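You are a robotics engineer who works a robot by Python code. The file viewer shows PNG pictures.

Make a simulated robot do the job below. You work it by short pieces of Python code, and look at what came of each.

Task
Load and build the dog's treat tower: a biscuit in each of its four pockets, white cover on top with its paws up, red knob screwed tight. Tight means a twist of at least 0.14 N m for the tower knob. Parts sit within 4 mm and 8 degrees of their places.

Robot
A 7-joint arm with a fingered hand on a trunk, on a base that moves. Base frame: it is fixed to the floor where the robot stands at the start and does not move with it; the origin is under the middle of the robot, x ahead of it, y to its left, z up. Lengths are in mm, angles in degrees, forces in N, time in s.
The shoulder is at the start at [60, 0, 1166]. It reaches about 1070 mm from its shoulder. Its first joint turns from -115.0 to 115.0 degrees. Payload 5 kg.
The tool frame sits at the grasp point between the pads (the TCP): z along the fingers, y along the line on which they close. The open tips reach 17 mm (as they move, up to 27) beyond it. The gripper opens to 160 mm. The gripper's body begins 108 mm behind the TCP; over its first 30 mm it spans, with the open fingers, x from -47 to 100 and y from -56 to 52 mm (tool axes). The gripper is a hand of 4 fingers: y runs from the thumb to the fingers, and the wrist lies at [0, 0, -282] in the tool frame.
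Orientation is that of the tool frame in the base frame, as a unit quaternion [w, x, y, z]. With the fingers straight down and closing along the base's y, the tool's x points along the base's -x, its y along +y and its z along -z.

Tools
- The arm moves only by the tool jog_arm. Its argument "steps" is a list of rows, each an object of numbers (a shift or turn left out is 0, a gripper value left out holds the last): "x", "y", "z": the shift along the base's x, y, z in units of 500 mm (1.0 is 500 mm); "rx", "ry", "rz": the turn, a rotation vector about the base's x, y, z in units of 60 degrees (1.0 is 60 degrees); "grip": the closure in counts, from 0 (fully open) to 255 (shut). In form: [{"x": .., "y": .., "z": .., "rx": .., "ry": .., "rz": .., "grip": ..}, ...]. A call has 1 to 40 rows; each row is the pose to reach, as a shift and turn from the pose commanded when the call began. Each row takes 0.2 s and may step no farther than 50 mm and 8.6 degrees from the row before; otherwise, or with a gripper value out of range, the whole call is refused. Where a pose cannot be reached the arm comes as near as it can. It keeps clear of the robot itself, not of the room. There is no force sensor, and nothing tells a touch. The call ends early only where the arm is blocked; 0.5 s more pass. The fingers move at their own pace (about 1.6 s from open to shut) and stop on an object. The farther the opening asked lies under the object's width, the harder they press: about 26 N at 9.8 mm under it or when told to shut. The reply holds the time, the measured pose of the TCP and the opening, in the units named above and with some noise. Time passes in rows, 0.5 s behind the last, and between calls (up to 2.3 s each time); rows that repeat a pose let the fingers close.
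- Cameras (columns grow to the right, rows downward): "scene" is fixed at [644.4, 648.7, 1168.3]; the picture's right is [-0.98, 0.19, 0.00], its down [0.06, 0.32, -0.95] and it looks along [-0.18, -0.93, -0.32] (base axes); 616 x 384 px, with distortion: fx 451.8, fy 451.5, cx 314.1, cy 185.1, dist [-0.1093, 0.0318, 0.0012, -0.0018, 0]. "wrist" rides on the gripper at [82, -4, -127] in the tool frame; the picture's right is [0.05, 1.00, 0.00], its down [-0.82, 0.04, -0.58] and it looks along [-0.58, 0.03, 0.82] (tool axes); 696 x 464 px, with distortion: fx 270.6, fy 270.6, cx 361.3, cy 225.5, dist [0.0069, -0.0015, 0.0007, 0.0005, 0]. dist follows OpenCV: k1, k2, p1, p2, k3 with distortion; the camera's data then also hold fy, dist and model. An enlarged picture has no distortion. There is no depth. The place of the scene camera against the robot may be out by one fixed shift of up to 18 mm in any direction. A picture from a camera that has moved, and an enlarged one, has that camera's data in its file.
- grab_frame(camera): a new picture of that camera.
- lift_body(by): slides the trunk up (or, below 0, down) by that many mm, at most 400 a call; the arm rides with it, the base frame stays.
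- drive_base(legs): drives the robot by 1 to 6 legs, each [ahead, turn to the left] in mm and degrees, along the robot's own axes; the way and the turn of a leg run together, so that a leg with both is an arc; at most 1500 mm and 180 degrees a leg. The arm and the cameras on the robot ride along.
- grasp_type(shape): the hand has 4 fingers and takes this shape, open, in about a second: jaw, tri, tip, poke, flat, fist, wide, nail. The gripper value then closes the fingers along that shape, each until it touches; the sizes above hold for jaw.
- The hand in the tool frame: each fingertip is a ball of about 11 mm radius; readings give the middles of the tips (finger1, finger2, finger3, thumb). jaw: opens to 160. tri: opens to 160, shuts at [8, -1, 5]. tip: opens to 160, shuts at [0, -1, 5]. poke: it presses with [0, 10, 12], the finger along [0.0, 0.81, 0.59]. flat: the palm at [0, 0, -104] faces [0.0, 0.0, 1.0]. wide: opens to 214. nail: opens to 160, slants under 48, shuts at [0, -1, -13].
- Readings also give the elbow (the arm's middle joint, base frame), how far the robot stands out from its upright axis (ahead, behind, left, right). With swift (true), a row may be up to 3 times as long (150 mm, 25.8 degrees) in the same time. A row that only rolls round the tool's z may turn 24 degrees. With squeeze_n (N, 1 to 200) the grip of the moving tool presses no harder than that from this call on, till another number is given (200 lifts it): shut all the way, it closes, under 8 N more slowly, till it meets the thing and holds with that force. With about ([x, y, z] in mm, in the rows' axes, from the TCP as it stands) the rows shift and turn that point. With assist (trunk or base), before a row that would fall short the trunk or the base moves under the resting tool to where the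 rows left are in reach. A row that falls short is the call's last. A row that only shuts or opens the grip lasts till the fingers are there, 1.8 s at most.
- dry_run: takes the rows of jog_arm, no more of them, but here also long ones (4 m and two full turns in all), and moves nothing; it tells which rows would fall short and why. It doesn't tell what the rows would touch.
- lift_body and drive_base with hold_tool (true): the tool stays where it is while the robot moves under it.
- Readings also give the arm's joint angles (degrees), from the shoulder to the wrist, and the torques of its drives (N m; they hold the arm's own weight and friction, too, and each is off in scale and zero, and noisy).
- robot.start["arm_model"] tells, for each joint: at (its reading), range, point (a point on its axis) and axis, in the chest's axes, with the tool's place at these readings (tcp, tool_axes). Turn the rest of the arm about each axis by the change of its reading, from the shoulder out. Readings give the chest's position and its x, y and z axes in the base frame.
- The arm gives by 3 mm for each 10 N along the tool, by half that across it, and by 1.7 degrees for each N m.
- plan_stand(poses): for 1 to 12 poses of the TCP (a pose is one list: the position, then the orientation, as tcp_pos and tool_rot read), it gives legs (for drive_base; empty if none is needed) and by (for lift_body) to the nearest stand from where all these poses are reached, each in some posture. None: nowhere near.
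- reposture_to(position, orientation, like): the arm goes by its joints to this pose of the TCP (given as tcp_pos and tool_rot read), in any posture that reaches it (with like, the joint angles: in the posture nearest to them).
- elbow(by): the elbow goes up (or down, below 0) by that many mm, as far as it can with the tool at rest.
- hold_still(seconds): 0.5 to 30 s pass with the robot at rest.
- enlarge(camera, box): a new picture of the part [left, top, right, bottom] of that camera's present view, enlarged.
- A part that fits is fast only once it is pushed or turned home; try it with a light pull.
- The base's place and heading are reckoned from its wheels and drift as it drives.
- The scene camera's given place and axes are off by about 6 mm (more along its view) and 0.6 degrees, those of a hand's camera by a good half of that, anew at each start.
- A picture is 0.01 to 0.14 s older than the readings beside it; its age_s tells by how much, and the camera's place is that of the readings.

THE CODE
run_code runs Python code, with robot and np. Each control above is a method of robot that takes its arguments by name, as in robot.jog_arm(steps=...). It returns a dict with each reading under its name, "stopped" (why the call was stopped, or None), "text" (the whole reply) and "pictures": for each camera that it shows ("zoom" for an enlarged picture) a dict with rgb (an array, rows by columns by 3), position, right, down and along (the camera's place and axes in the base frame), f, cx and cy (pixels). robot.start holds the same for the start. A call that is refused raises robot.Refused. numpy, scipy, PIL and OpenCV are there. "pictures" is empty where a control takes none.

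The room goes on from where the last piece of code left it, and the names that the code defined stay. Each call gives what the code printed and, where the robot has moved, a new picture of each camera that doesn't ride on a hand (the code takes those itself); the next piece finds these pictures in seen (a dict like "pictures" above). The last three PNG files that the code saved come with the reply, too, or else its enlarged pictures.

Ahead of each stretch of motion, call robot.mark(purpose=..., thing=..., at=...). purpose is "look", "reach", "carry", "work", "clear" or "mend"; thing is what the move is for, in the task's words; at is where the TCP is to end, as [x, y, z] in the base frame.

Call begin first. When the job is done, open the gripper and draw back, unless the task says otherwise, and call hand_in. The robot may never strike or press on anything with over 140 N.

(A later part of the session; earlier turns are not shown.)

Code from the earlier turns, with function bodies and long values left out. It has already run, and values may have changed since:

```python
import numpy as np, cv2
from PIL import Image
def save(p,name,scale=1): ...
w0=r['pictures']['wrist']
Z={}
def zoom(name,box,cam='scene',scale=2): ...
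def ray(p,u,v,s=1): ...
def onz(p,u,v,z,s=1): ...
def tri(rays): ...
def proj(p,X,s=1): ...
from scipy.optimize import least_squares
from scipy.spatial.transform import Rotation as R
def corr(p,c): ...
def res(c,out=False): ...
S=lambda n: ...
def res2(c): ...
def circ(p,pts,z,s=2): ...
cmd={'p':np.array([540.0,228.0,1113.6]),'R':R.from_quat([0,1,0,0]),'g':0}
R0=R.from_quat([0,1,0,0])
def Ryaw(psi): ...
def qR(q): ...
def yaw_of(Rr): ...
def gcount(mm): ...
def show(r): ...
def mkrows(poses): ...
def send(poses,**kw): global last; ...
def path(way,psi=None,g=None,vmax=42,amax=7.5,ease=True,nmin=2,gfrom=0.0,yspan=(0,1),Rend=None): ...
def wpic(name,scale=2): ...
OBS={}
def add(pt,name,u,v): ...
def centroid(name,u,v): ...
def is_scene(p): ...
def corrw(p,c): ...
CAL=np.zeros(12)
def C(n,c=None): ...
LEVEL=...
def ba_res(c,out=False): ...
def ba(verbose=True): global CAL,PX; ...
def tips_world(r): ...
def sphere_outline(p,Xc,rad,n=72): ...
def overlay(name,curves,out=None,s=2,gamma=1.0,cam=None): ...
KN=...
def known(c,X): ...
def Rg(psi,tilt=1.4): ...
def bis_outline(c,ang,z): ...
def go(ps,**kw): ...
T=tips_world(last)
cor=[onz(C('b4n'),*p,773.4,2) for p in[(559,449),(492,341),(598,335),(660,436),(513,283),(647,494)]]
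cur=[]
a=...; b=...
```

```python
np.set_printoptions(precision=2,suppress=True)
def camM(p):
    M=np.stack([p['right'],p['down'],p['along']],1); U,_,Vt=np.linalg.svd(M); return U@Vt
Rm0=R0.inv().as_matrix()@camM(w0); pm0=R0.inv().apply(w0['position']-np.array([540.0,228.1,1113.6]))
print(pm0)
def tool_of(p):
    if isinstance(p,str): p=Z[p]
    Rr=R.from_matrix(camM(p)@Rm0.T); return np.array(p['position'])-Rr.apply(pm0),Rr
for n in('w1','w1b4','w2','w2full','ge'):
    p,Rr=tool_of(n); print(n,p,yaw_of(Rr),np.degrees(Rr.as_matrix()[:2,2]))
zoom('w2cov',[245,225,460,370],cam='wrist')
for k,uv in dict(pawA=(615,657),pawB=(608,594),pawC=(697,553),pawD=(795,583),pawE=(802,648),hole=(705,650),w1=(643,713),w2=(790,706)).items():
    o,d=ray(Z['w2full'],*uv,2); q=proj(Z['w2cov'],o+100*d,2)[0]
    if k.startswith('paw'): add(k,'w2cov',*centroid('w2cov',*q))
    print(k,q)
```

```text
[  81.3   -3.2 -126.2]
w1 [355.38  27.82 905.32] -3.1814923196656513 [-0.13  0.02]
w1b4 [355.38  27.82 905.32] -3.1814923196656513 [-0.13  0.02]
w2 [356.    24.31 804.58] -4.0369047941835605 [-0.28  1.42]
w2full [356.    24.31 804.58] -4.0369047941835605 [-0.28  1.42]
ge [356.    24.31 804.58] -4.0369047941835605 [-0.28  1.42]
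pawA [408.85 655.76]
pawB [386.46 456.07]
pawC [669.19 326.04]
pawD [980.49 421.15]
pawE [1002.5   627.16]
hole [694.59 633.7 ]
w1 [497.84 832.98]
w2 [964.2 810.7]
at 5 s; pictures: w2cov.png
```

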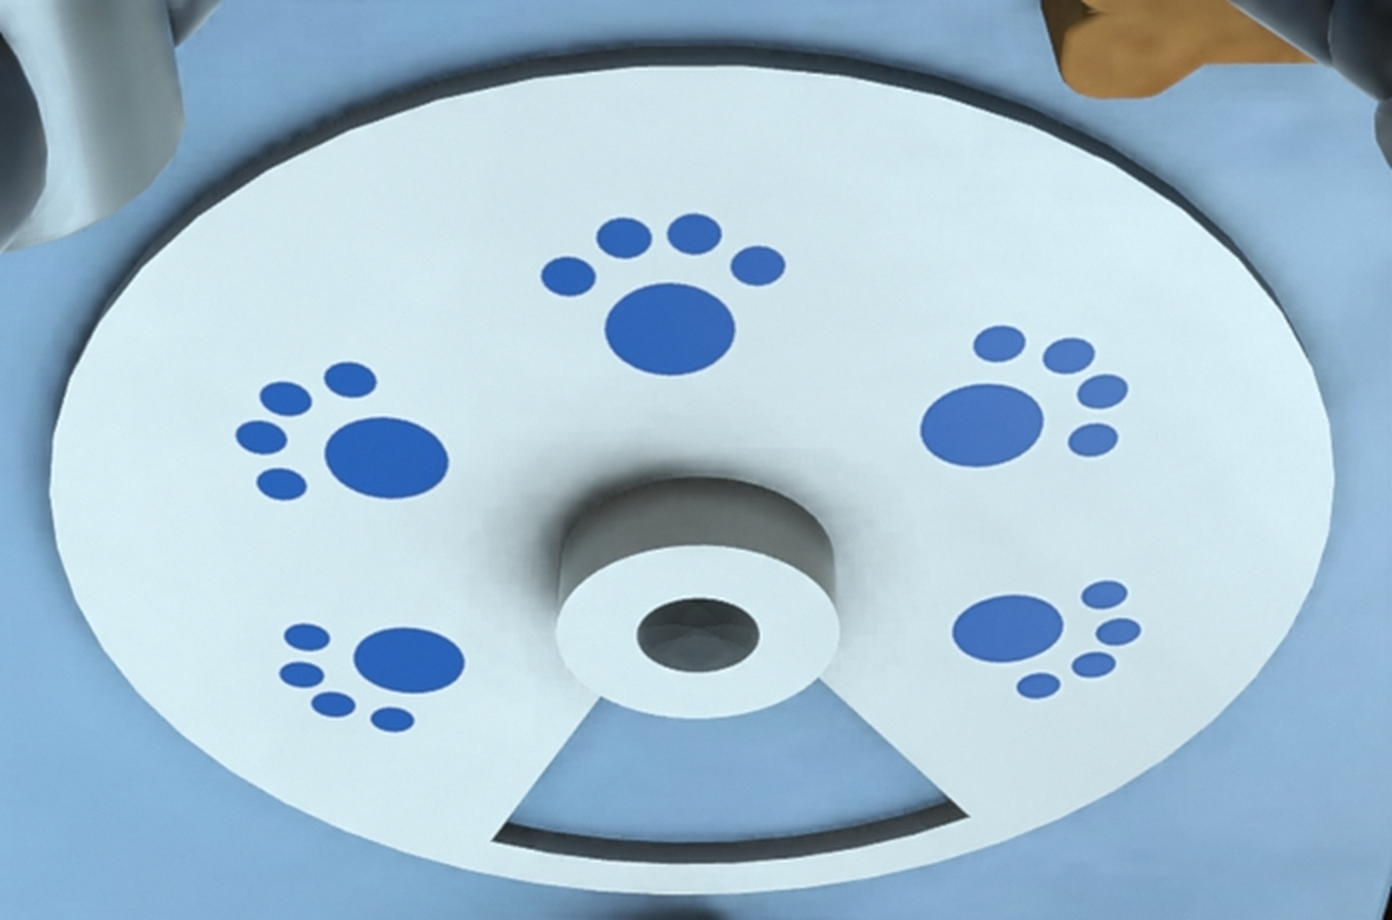

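```python
add('hole','w2cov',698,635); add('w1','w2cov',492,840); add('w2','w2cov',970,817)
add('n1','b4n',492,341); add('n1','w2',1147,659)
NU={}
def pkey(p): return tuple(np.round(p['position'],1))
def C(n,c=None,nu=None):
    c=CAL if c is None else c; p=Z[n] if isinstance(n,str) else n; nu=NU if nu is None else nu
    if is_scene(p): return corr(p,c[:6])
    q=corrw(p,c[6:12]); k=pkey(p)
    return corr(q,nu[k]) if k in nu else q
def ba(verbose=True,sp=0.5,sr=0.08):
    global CAL,PX,NU
    names=set(n for o in OBS.values() for n in o if len(o)>1)|set(k[0] for k in KN)
    keys=sorted(set(pkey(Z[n]) for n in names if not is_scene(Z[n])))
    pts=[k for k,o in OBS.items() if len(o)>1]
    base={n:[ (k,) for k in pts if n in OBS[k]] for n in names}
    # camera-frame directions
    dirs={(k,n):(lambda p,d: np.linalg.solve(np.stack([p['right'],p['down'],p['along']],1),d))(Z[n],ray(Z[n],*uv,2)[1]) for k in pts for n,uv in OBS[k].items()}
    def f(x,out=False):
        c=x[:12]; nu={k:x[12+6*i:18+6*i] for i,k in enumerate(keys)}
        cams={n:C(n,c,nu) for n in names}; Ms={n:np.stack([p['right'],p['down'],p['along']],1) for n,p in cams.items()}
        r=[];X={};E={}
        for k in pts:
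            rs=[]
            for n in OBS[k]:
                d=Ms[n]@dirs[k,n]; rs.append((cams[n]['position'],d/np.linalg.norm(d)))
            x_,e=tri(rs); X[k]=x_;E[k]=e
            for o,d in rs: v=x_-o; r+=list((v-d*(d@v))/0.25)
        for L in LEVEL:
            zs=np.array([X[k][2] for k in L]); r+=list((zs-zs.mean())/0.3)
        for n,xx,uv,sg in KN:
            o,d=ray(C(n,c,{}),*uv,2); v=xx-o; r+=list((v-d*(d@v))/sg)
        r+=list(c[:3]/11)+list(c[3:6]/0.45)+list(c[6:9]/np.array([2.5,2.5,4]))+list(c[9:12]/0.35)
        for k in keys: r+=list(nu[k][:3]/sp)+list(nu[k][3:]/sr)
        return (X,E,nu) if out else np.array(r)
    x0=np.r_[CAL,np.concatenate([NU.get(k,np.zeros(6)) for k in keys])]+1e-3
    s=least_squares(f,x0,loss='soft_l1',f_scale=2,diff_step=None,max_nfev=25); CAL=s.x[:12]
    PX,E,NU=f(s.x,True); cov=np.linalg.inv(s.jac.T@s.jac)
    print('cal',np.round(CAL,2).tolist(),'\nsd',np.round(np.sqrt(np.diag(cov))[:12],2).tolist(),s.cost)
    for k in keys: print(' ',np.array(k),NU[k])
    if verbose:
        for k in PX: print(k,PX[k],np.round(E[k],2).tolist())
ba()
print(robot.dry_run(steps=[{'x':0.0}])['text'])
```

```text
cal [1.41, 0.76, -3.78, -0.69, 0.34, -0.04, 0.65, 0.84, 8.42, -0.12, -0.28, -0.32] 
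sd [2.11, 1.75, 1.81, 0.15, 0.12, 0.18, 0.88, 0.69, 0.93, 0.11, 0.19, 0.14] 34.34720869189779
  [ 274.3   29.1 1031.7] [-0.28  0.8   0.32  0.06 -0.05  0.13]
  [275.3  23.7 931.2] [ 0.52 -0.42 -0.66 -0.01  0.06 -0.02]
  [ 458.7  224.9 1239.8] [-0.15 -0.18  0.12 -0.06 -0.01 -0.09]
pawA [514.48 -29.6  764.97] [0.13, 0.17, 0.18, 0.12]
pawB [468.27 -26.66 764.88] [0.1, 0.16, 0.17, 0.07]
pawC [444.84  13.34 764.85] [0.1, 0.12, 0.12, 0.14]
pawD [464.88  55.12 764.84] [0.1, 0.09, 0.05, 0.2]
pawE [510.67  61.84 764.88] [0.04, 0.14, 0.02, 0.14]
hole [494.05  15.5  776.15] [0.21, 0.16, 0.09, 0.03]
w1 [566.74 -22.04 764.5 ] [0.16, 0.36, 0.09, 0.34]
w2 [563.23  59.09 764.68] [0.09, 0.3, 0.2, 0.21]
w3 [521.42  32.67 764.69] [0.14, 0.19, 0.06]
w4 [522.88   0.89 764.84] [0.14, 0.14]
br1 [639.45   3.4  783.76] [0.1, 0.12, 0.21]
br2 [624.7   30.9  783.87] [0.16, 0.19, 0.09]
br3 [597.37  16.53 784.1 ] [0.1, 0.19, 0.26]
br4 [612.18 -11.05 783.64] [0.11, 0.17, 0.09]
pl1 [822.09 -44.68 766.66] [0.14, 0.32, 0.22]
pl2 [679.27 -50.85 766.65] [0.45, 0.55, 0.28]
k1 [385.41 -56.83 779.73] [0.01, 0.01]
k2 [354.72 -51.88 779.62] [0.12, 0.12]
k3 [349.86 -82.67 779.62] [0.04, 0.04]
k4 [380.43 -87.64 779.65] [0.03, 0.03]
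k5 [354.61 -51.92 760.98] [0.02, 0.02]
k6 [385.48 -56.72 760.96] [0.01, 0.01]
b4a [365.26  36.77 774.62] [0.17, 0.17]
b4b [363.43  10.92 774.37] [0.5, 0.5]
b4c [348.72  11.62 774.88] [0.18, 0.18]
b4d [350.59  37.26 774.94] [0.18, 0.18]
n1 [396.07  74.07 774.72] [0.03, 0.03]
every row is in reach
fingertips at the last pose, as now bent (base frame): [[336.0, 148.0, 819.0], [360.0, 71.0, 798.0], [396.0, 144.0, 819.0], [354.0, -25.0, 798.0]]
at 5 s; pictures: scene
```

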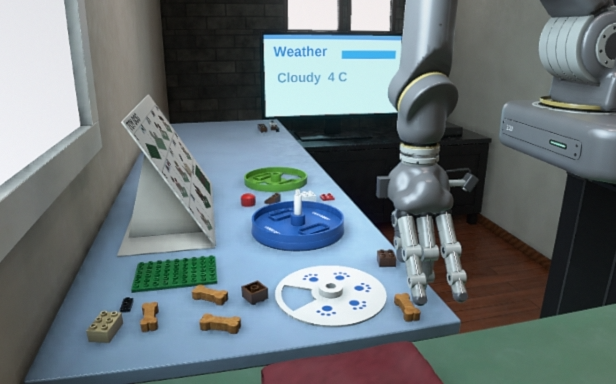

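```python
ZT=761.0; ZB=774.7
cor=np.array([onz(C('b4n'),*p,ZB,2) for p in[(559,449),(492,341),(598,335),(660,436)]]); print(cor)
cB=cor.mean(0); v=(cor[0]+cor[3]-cor[1]-cor[2]); ang=np.degrees(np.arctan2(v[1],v[0])); print(cB,ang)
cmd['p']=np.array([357.0,23.8,803.0])
def path(way,psi=None,g=None,vmax=42,amax=7.5,nmin=3,gfrom=0.0,yspan=(0,1),Rend=None,rmax=50,lin=0.12):
    P=np.array([cmd['p']]+[np.array(w,float) for w in way])
    pts=[P[0]]
    for i in range(1,len(P)-1):
        a,b,c=P[i-1],P[i],P[i+1]; la=np.linalg.norm(b-a); lc=np.linalg.norm(c-b); rr=min(0.5*la,0.5*lc,rmax)
        s0=b+(a-b)/la*rr; s1=b+(c-b)/lc*rr
        for t in np.linspace(0,1,12): pts.append((1-t)**2*s0+2*t*(1-t)*b+t*t*s1)
    pts.append(P[-1]); pts=np.array(pts)
    L=np.r_[0,np.cumsum(np.linalg.norm(np.diff(pts,axis=0),axis=1)+1e-9)]
    R1=Rend if Rend is not None else (cmd['R'] if psi is None else Ryaw(psi))
    rv=(R1*cmd['R'].inv()).as_rotvec()
    for n in range(nmin,41):
        t=np.arange(0,n+1)/n
        s=lin*t+(1-lin)*(0.5-0.5*np.cos(np.pi*t))
        pp=np.stack([np.interp(s*L[-1],L,pts[:,k]) for k in range(3)],1)
        f=np.clip((s-yspan[0])/(yspan[1]-yspan[0]),0,1)
        if np.linalg.norm(np.diff(pp,axis=0),axis=1).max()<=vmax and np.degrees(np.linalg.norm(rv))*np.diff(f).max()<=amax: break
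    return [(pp[i],R.from_rotvec(rv*f[i])*cmd['R'],g if (g is not None and s[i]>=gfrom) else None) for i in range(1,n+1)]
psi=ang-90; u=np.array([np.cos(np.radians(ang)),np.sin(np.radians(ang)),0])
tg=cB+0.55*u; tg[2]=ZT+16.0
robot.mark(purpose='reach',thing='biscuit',at=[round(float(x),1) for x in tg])
r=go(path([[tg[0],tg[1],803],tg],Rend=Rg(psi),vmax=16))
zoom('w3',[250,130,470,277],cam='wrist'); print(tool_of('w3')[0])
def tips_pic(n,r=None):
    p,Rr=tool_of(n); return p+Rr.apply(np.array((r or last)['fingertips']))
T=tips_pic('w3'); print(T)
overlay('w3',[bis_outline(cB,ang,ZB)]+[sphere_outline(C('w3'),T[i],11) for i in(1,3)])
zoom('s3',[370,270,450,335])
```

```text
[[396.84 100.1  774.7 ]
 [396.07  74.   774.7 ]
 [381.16  75.27 774.7 ]
 [382.46  99.73 774.7 ]]
[389.13  87.28 774.7 ] 87.65664949981412
t 7.3 stop None tcp [388.0, 88.1, 778.6] yaw -2.75 z-axis [-0.2, 1.27] gap 72.7 cmd [389.15  87.83 777.  ]
  tips [[30.7, 122.3, -13.1], [0.3, 46.9, 5.9], [-29.8, 123.0, -13.2], [-0.1, -48.7, 3.5]] 
  q [-10.3, 37.6, 3.6, 137.5, -10.4, 5.7, -66.8] tau [-0.39, -17.61, 1.27, -1.59, -0.04, -0.42, 0.09] chest [-0.4, -0.5, 1166.6] base [2.5, 1.9, -0.1]
[388.34  86.76 779.52]
[[363.25 209.98 795.6 ]
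 [390.12 133.75 774.7 ]
 [423.72 207.95 795.35]
 [386.22  38.19 774.91]]
at 7 s; pictures: scene, w3.png, s3.png
```

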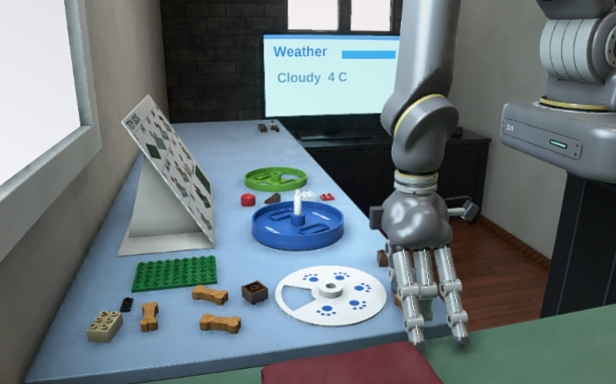

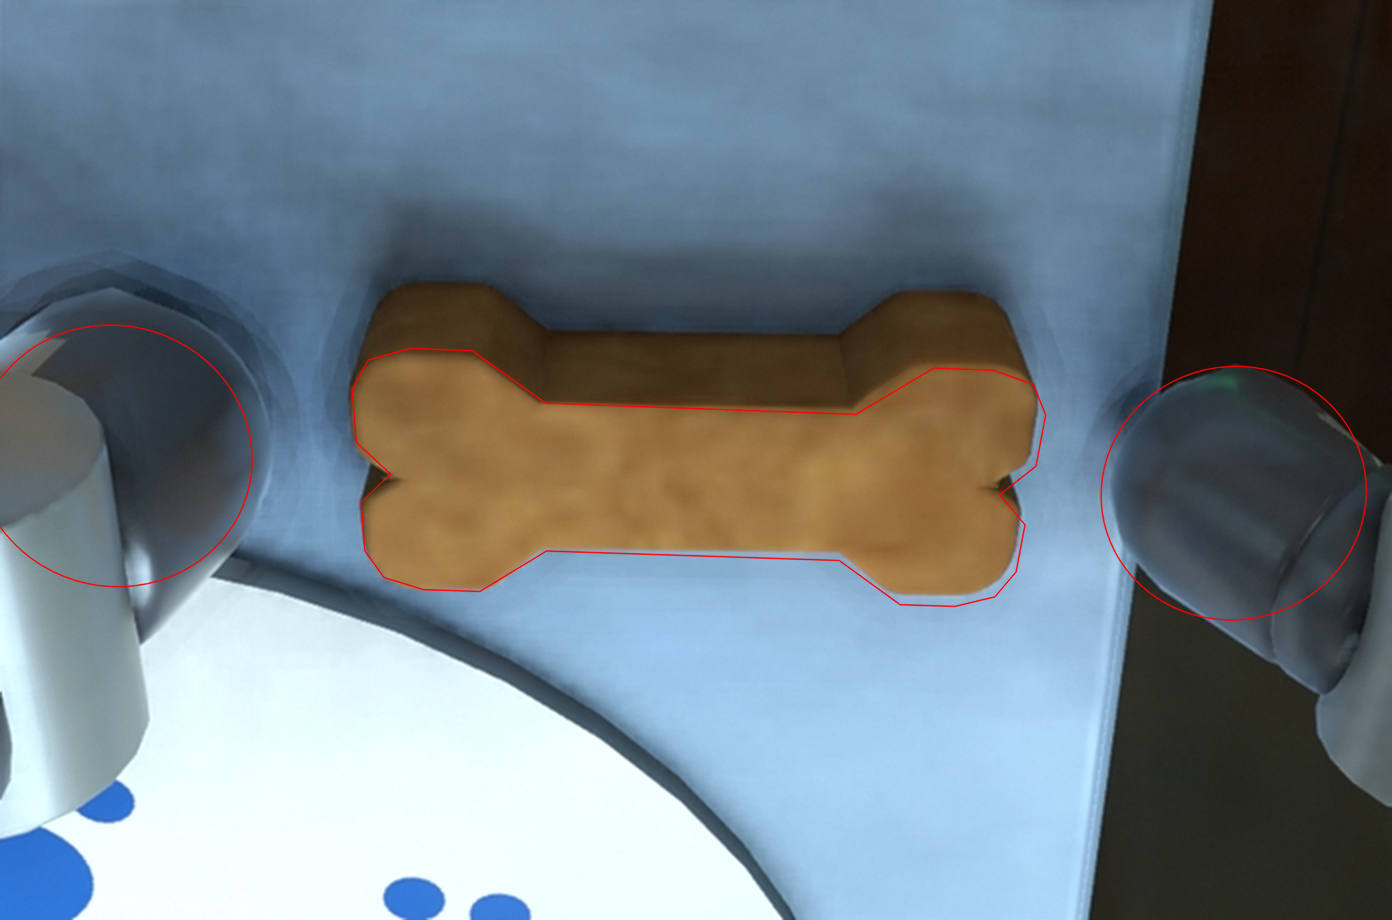

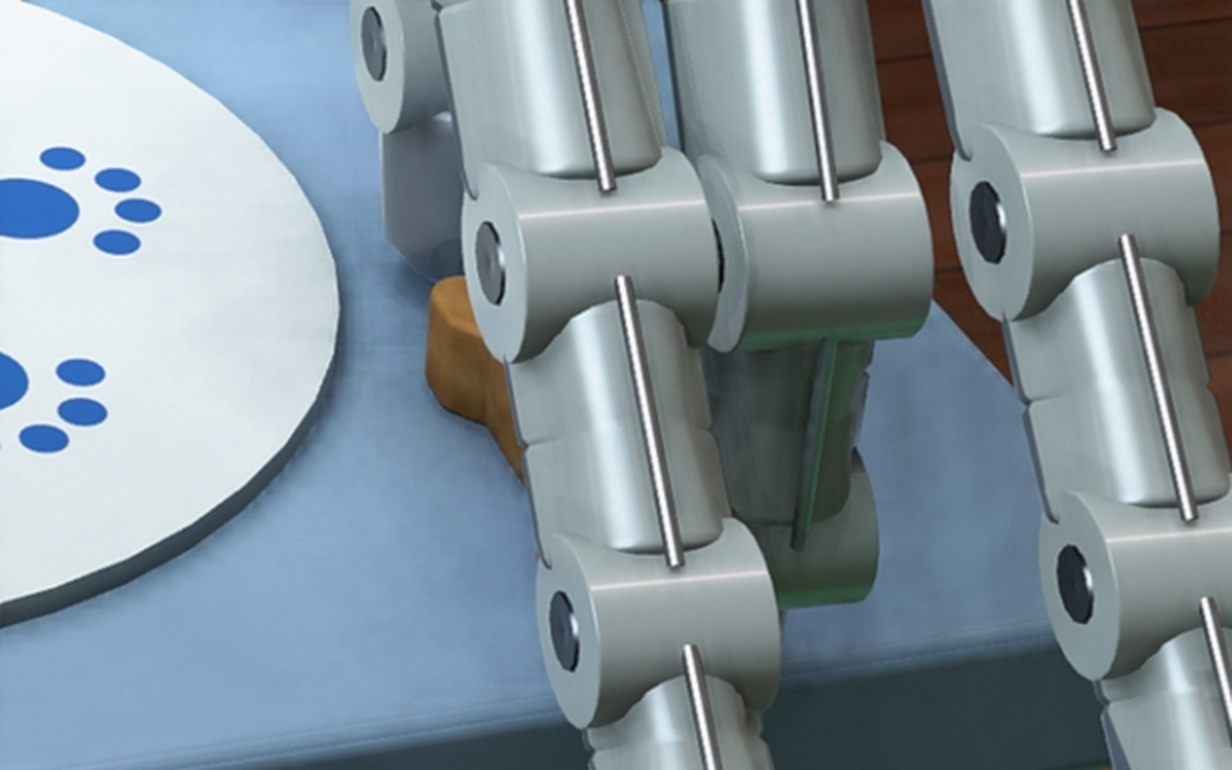

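```python
p=cmd['p']+[0,0,-1.2]
r=send([(p,cmd['R'],None),(p,cmd['R'],255)],squeeze_n=8)
zoom('w4',[250,130,470,277],cam='wrist'); print(tool_of('w4')[0])
```

```text
t 11.0 stop None tcp [389.1, 87.4, 775.7] yaw -2.18 z-axis [-0.2, 1.49] gap 0.0 cmd [389.15  87.83 775.8 ]
  tips [[30.7, 122.3, -13.1], [-0.3, 7.5, -11.4], [-29.8, 123.0, -13.2], [0.1, -11.7, -12.8]] 
  q [-10.0, 38.2, 3.7, 137.5, -10.5, 5.0, -66.9] tau [-0.88, -20.17, 1.42, -2.04, -0.19, -0.27, 0.19] chest [0.2, 0.4, 1165.8] base [2.5, 1.9, -0.1]
[388.97  87.57 776.47]
at 11 s; pictures: scene, w4.png
```

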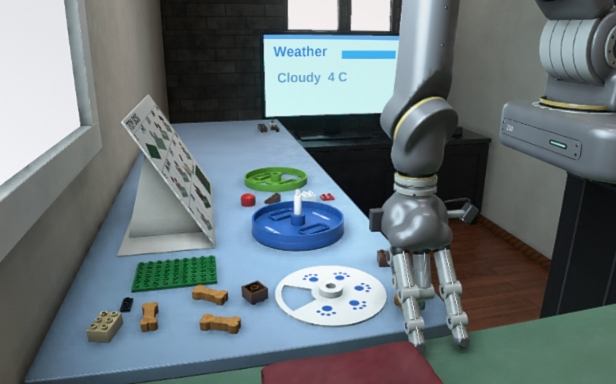

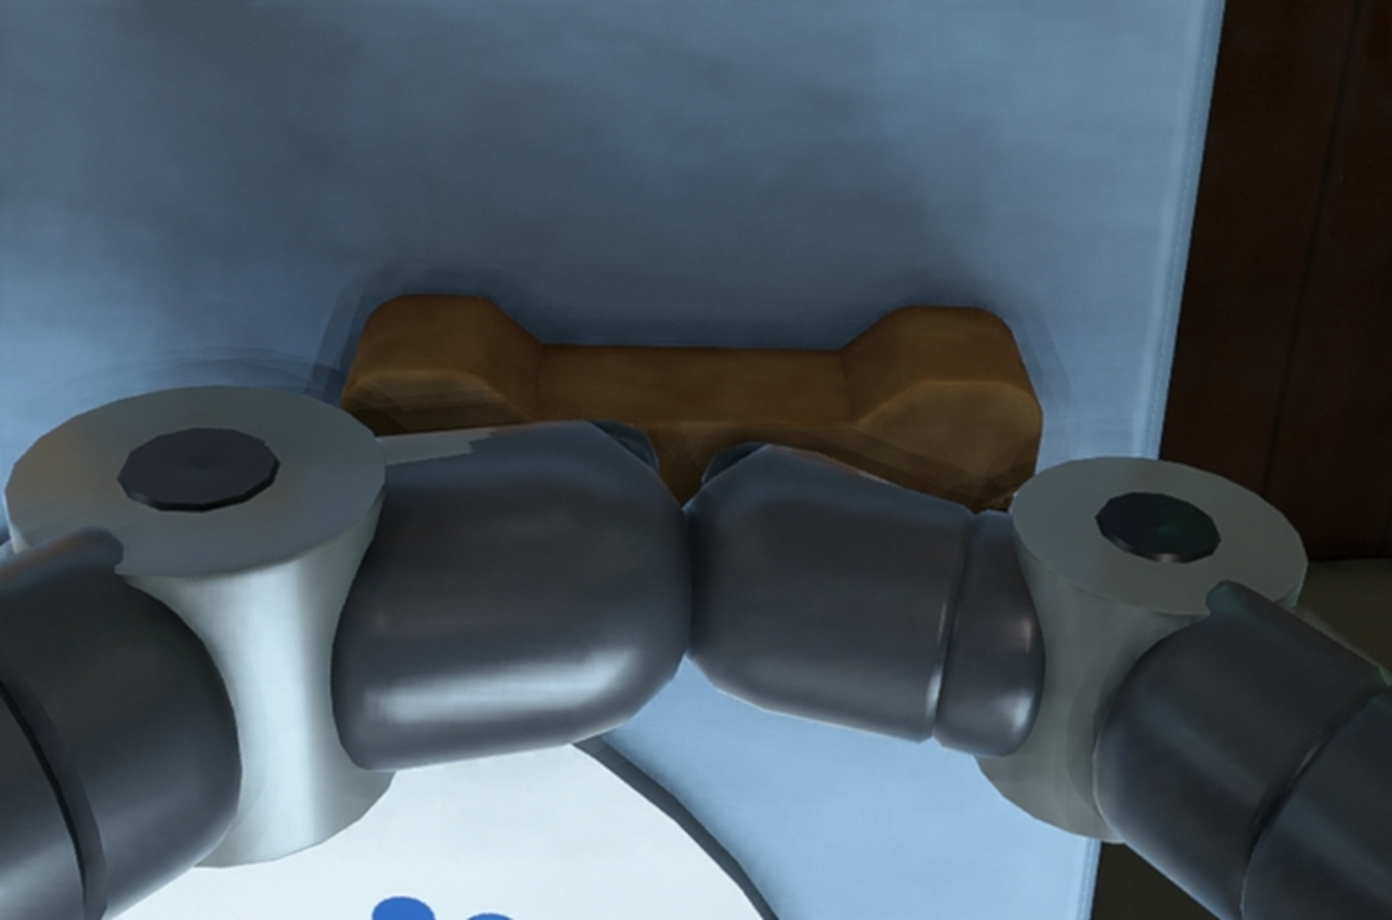

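```python
robot.mark(purpose='mend',thing='biscuit',at=[389.1,87.5,777.8])
r=go(path([[389.1,87.5,805]],Rend=Rg(-2.8,0.3),vmax=14))
r=robot.grasp_type(shape='tip'); show(r)
ps=[(np.array([389.1,87.5,z]),cmd['R'],gcount(72)) for z in(804.5,803,801,798,794,789,784,780,778.2,777.8)]
r=go(ps)
zoom('w5',[250,130,470,277],cam='wrist'); print(tool_of('w5')[0])
```

```text
t 12.3 stop None tcp [388.6, 86.7, 804.9] yaw -2.64 z-axis [-0.22, 0.46] gap 0.0 cmd [389.1  87.5 805. ]
  tips [[29.9, 102.6, 1.1], [-0.2, 6.1, -11.1], [-30.6, 98.5, 2.7], [-0.9, -11.8, -13.8]] 
  q [-10.9, 32.9, 3.6, 138.6, -11.4, 10.2, -67.2] tau [-0.77, -19.42, 1.71, -3.21, -0.2, -0.11, -0.01] chest [0.2, 0.3, 1165.8] base [2.5, 1.9, -0.1]
t 13.2 stop None tcp [388.5, 86.8, 804.7] yaw -2.64 z-axis [-0.22, 0.46] gap 158.0 cmd [389.1  87.5 805. ]
  tips [[30.0, 123.9, -14.6], [0.2, 84.1, 8.0], [-30.0, 123.1, -14.2], [-0.4, -85.9, 6.4]] 
  q [-10.9, 33.0, 3.6, 138.5, -11.4, 10.2, -67.2] tau [-0.26, -19.87, 0.92, -2.44, -0.12, -0.21, 0.09] chest [0.2, 0.4, 1165.8] base [2.5, 1.9, -0.1]
t 17.5 stop None tcp [390.3, 87.4, 778.3] yaw -2.75 z-axis [-0.34, 0.35] gap 72.1 cmd [389.1  87.5 777.8]
  tips [[30.0, 121.7, -11.7], [0.9, 46.3, 5.5], [-30.3, 124.4, -15.7], [0.5, -49.3, 3.9]] 
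  q [-12.5, 37.7, 2.1, 137.3, -10.9, 6.1, -65.4] tau [-0.21, -19.3, 1.58, -1.81, -0.25, -0.13, 0.14] chest [-0.0, 0.5, 1165.9] base [2.5, 1.9, -0.1]
[388.07  87.   778.69]
at 18 s; pictures: scene, w5.png
```

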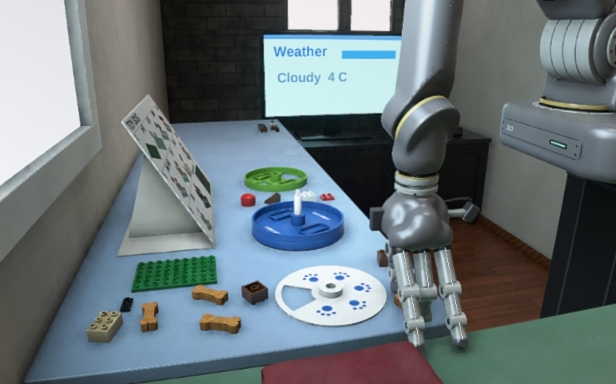

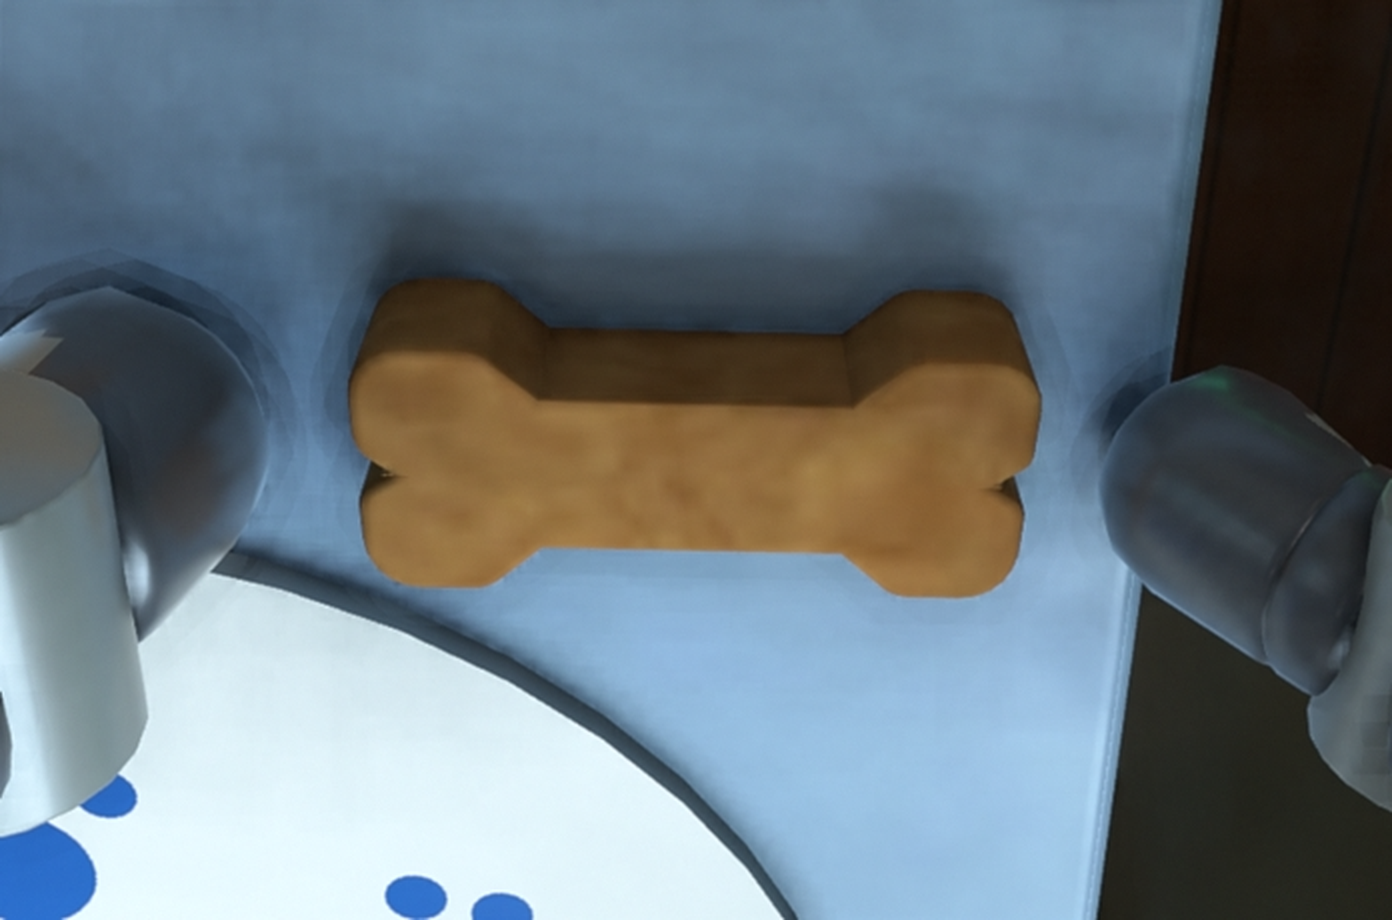

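```python
robot.mark(purpose='reach',thing='biscuit',at=[389.1,87.5,777.8])
r=send([(cmd['p'],cmd['R'],gcount(50))],squeeze_n=8)
zoom('w6',[250,130,470,277],cam='wrist'); print(tool_of('w6')[0])
```

```text
t 18.4 stop None tcp [389.5, 88.9, 779.3] yaw -2.52 z-axis [-0.2, 1.15] gap 59.7 cmd [389.1  87.5 777.8]
  tips [[30.8, 117.1, -8.5], [-0.1, 36.9, 4.3], [-30.0, 116.3, -8.5], [0.0, -44.6, 3.7]] 
  q [-11.2, 37.6, 3.1, 137.3, -10.9, 6.0, -65.8] tau [-0.67, -18.32, -0.6, -0.16, -0.48, 0.03, 0.13] chest [-0.1, 0.3, 1165.9] base [2.5, 1.9, -0.1]
[389.1   87.49 780.02]
at 18 s; pictures: scene, w6.png
```

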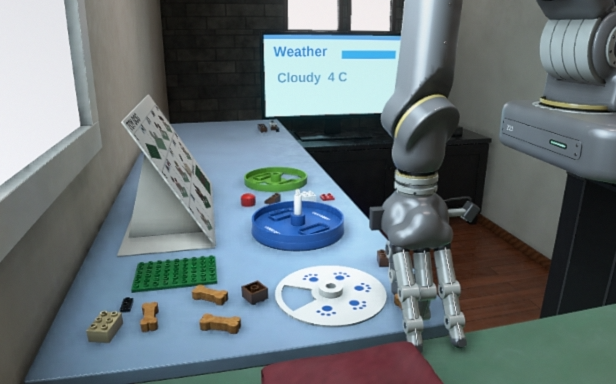

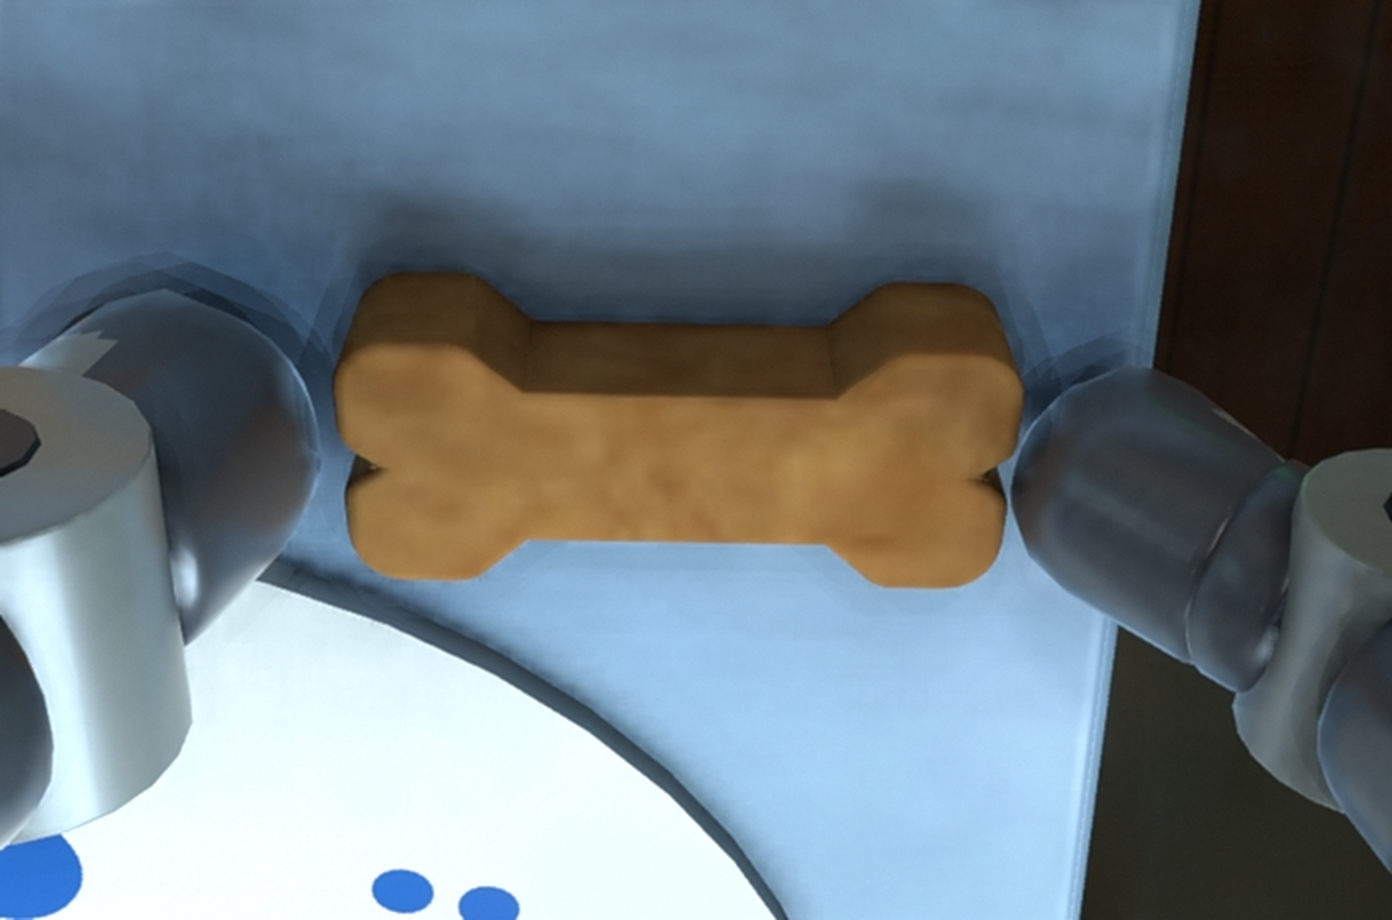

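```python
zoom('s6',[385,300,485,362]); T=tips_pic('w6'); print(T)
overlay('s6',[sphere_outline(C('s6'),T[i],11) for i in range(4)]+[(np.array([[T[i][0],T[i][1],775.5]]),(255,255,0)) for i in(0,2)],gamma=0.7)
zoom('w6b',[250,130,470,277],cam='wrist'); print(tool_of('w6b')[0])
print(last['text'])
```

```text
[[363.72 205.73 790.45]
 [390.86 124.41 776.26]
 [424.42 202.17 790.03]
 [387.04  43.   775.66]]
[389.1   87.49 780.02]
time: 18.4
tcp_pos: [389.5, 88.9, 779.3]
tool_rot: [-0.002, 0.022, 1.0, 0.01]
finger_gap: 59.7
shape: tip
fingertips: [[30.8, 117.1, -8.5], [-0.1, 36.9, 4.3], [-30.0, 116.3, -8.5], [0.0, -44.6, 3.7]]
joint angles: [-11.2, 37.6, 3.1, 137.3, -10.9, 6.0, -65.8]
joint torques: [-0.67, -18.32, -0.6, -0.16, -0.48, 0.03, 0.13]
elbow: [319.7, 53.8, 1450.8]
joints allow a turn about the tool's z of: [330.0, -160.0]
trunk travel left (down, up): [-775.0, 215.0]
robot x, y, heading: [2.5, 1.9, -0.1]
stands out: [450.0, 302.0, 345.0, 345.0]
chest position: [-0.1, 0.3, 1165.9]
chest axes: [[1.0, 0.0001, 0.0002], [-0.0001, 1.0, 0.0], [-0.0002, 0.0, 1.0]]
at 18 s; pictures: s6.png, w6b.png
```

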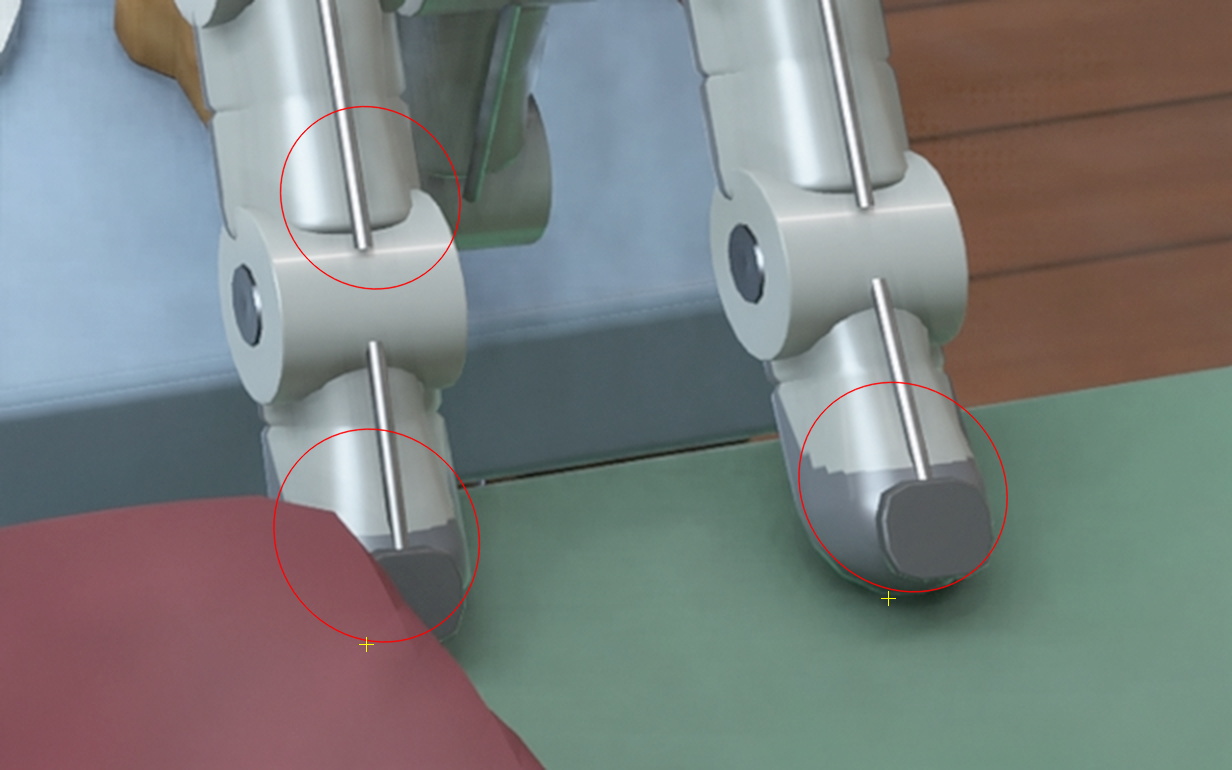

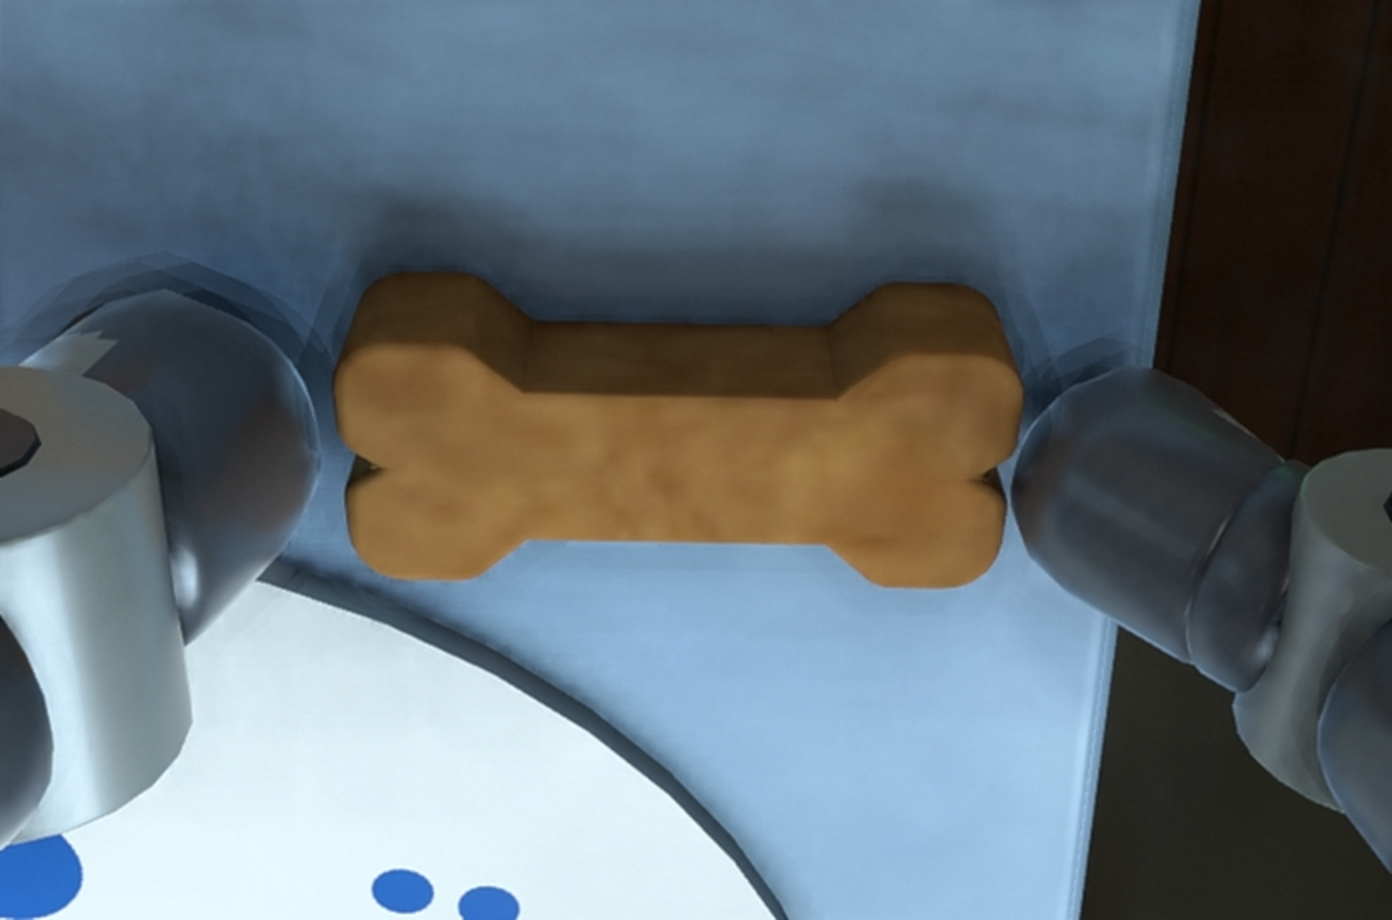

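```python
r=send([(cmd['p'],cmd['R'],gcount(45))],squeeze_n=15)
zoom('w7',[250,130,470,277],cam='wrist'); print(tool_of('w7')[0])
```

```text
t 19.1 stop None tcp [389.7, 89.1, 779.7] yaw -2.52 z-axis [-0.08, 1.61] gap 53.9 cmd [389.1  87.5 777.8]
  tips [[30.1, 114.8, -5.3], [0.2, 35.9, 6.3], [-30.6, 112.7, -6.4], [0.0, -39.4, 3.9]] 
  q [-10.0, 37.5, 3.9, 137.6, -11.0, 5.4, -66.1] tau [1.36, -17.62, -0.3, -0.92, -0.24, 0.28, 0.15] chest [-0.1, 0.5, 1165.9] base [2.5, 1.9, -0.1]
[389.25  89.91 781.24]
at 19 s; pictures: scene, w7.png
```

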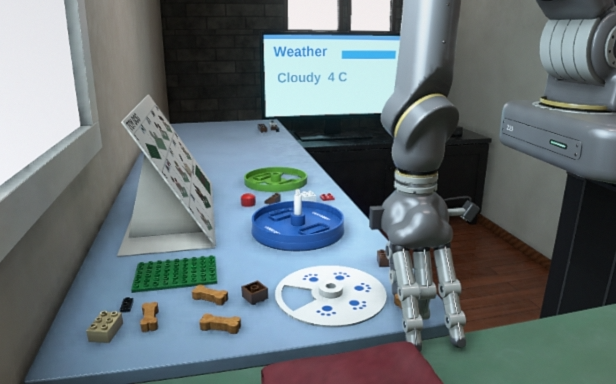

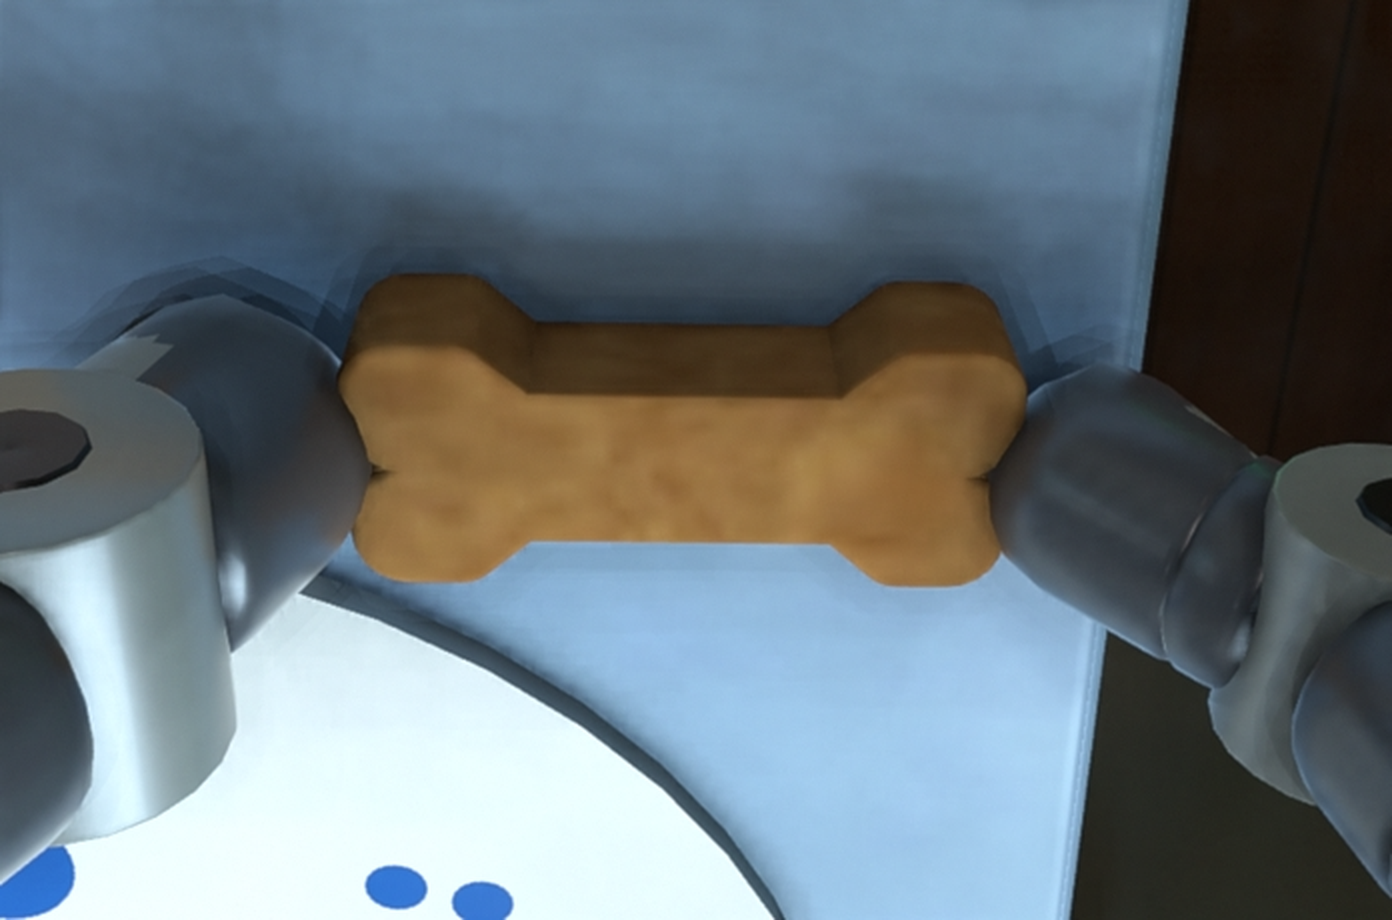

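```python
robot.mark(purpose='carry',thing='biscuit',at=[476,-203,800])
r=go(path([[389.1,87.5,825]],vmax=12))
zoom('w8',[250,130,470,277],cam='wrist'); print(tool_of('w8')[0]); zoom('s8',[360,215,480,325])
```

```text
t 20.7 stop None tcp [389.2, 87.4, 825.3] yaw -2.64 z-axis [-0.33, 0.47] gap 53.2 cmd [389.1  87.5 825. ]
  tips [[29.7, 96.1, 4.1], [0.2, 35.9, 6.3], [-29.8, 94.7, 4.2], [0.0, -39.4, 3.9]] 
  q [-9.8, 29.4, 5.0, 139.2, -12.5, 13.6, -67.8] tau [0.87, -16.97, 1.61, -3.66, -0.2, -0.17, 0.18] chest [0.1, 0.4, 1165.8] base [2.5, 1.9, -0.1]
[388.44  87.67 826.44]
at 21 s; pictures: scene, w8.png, s8.png
```

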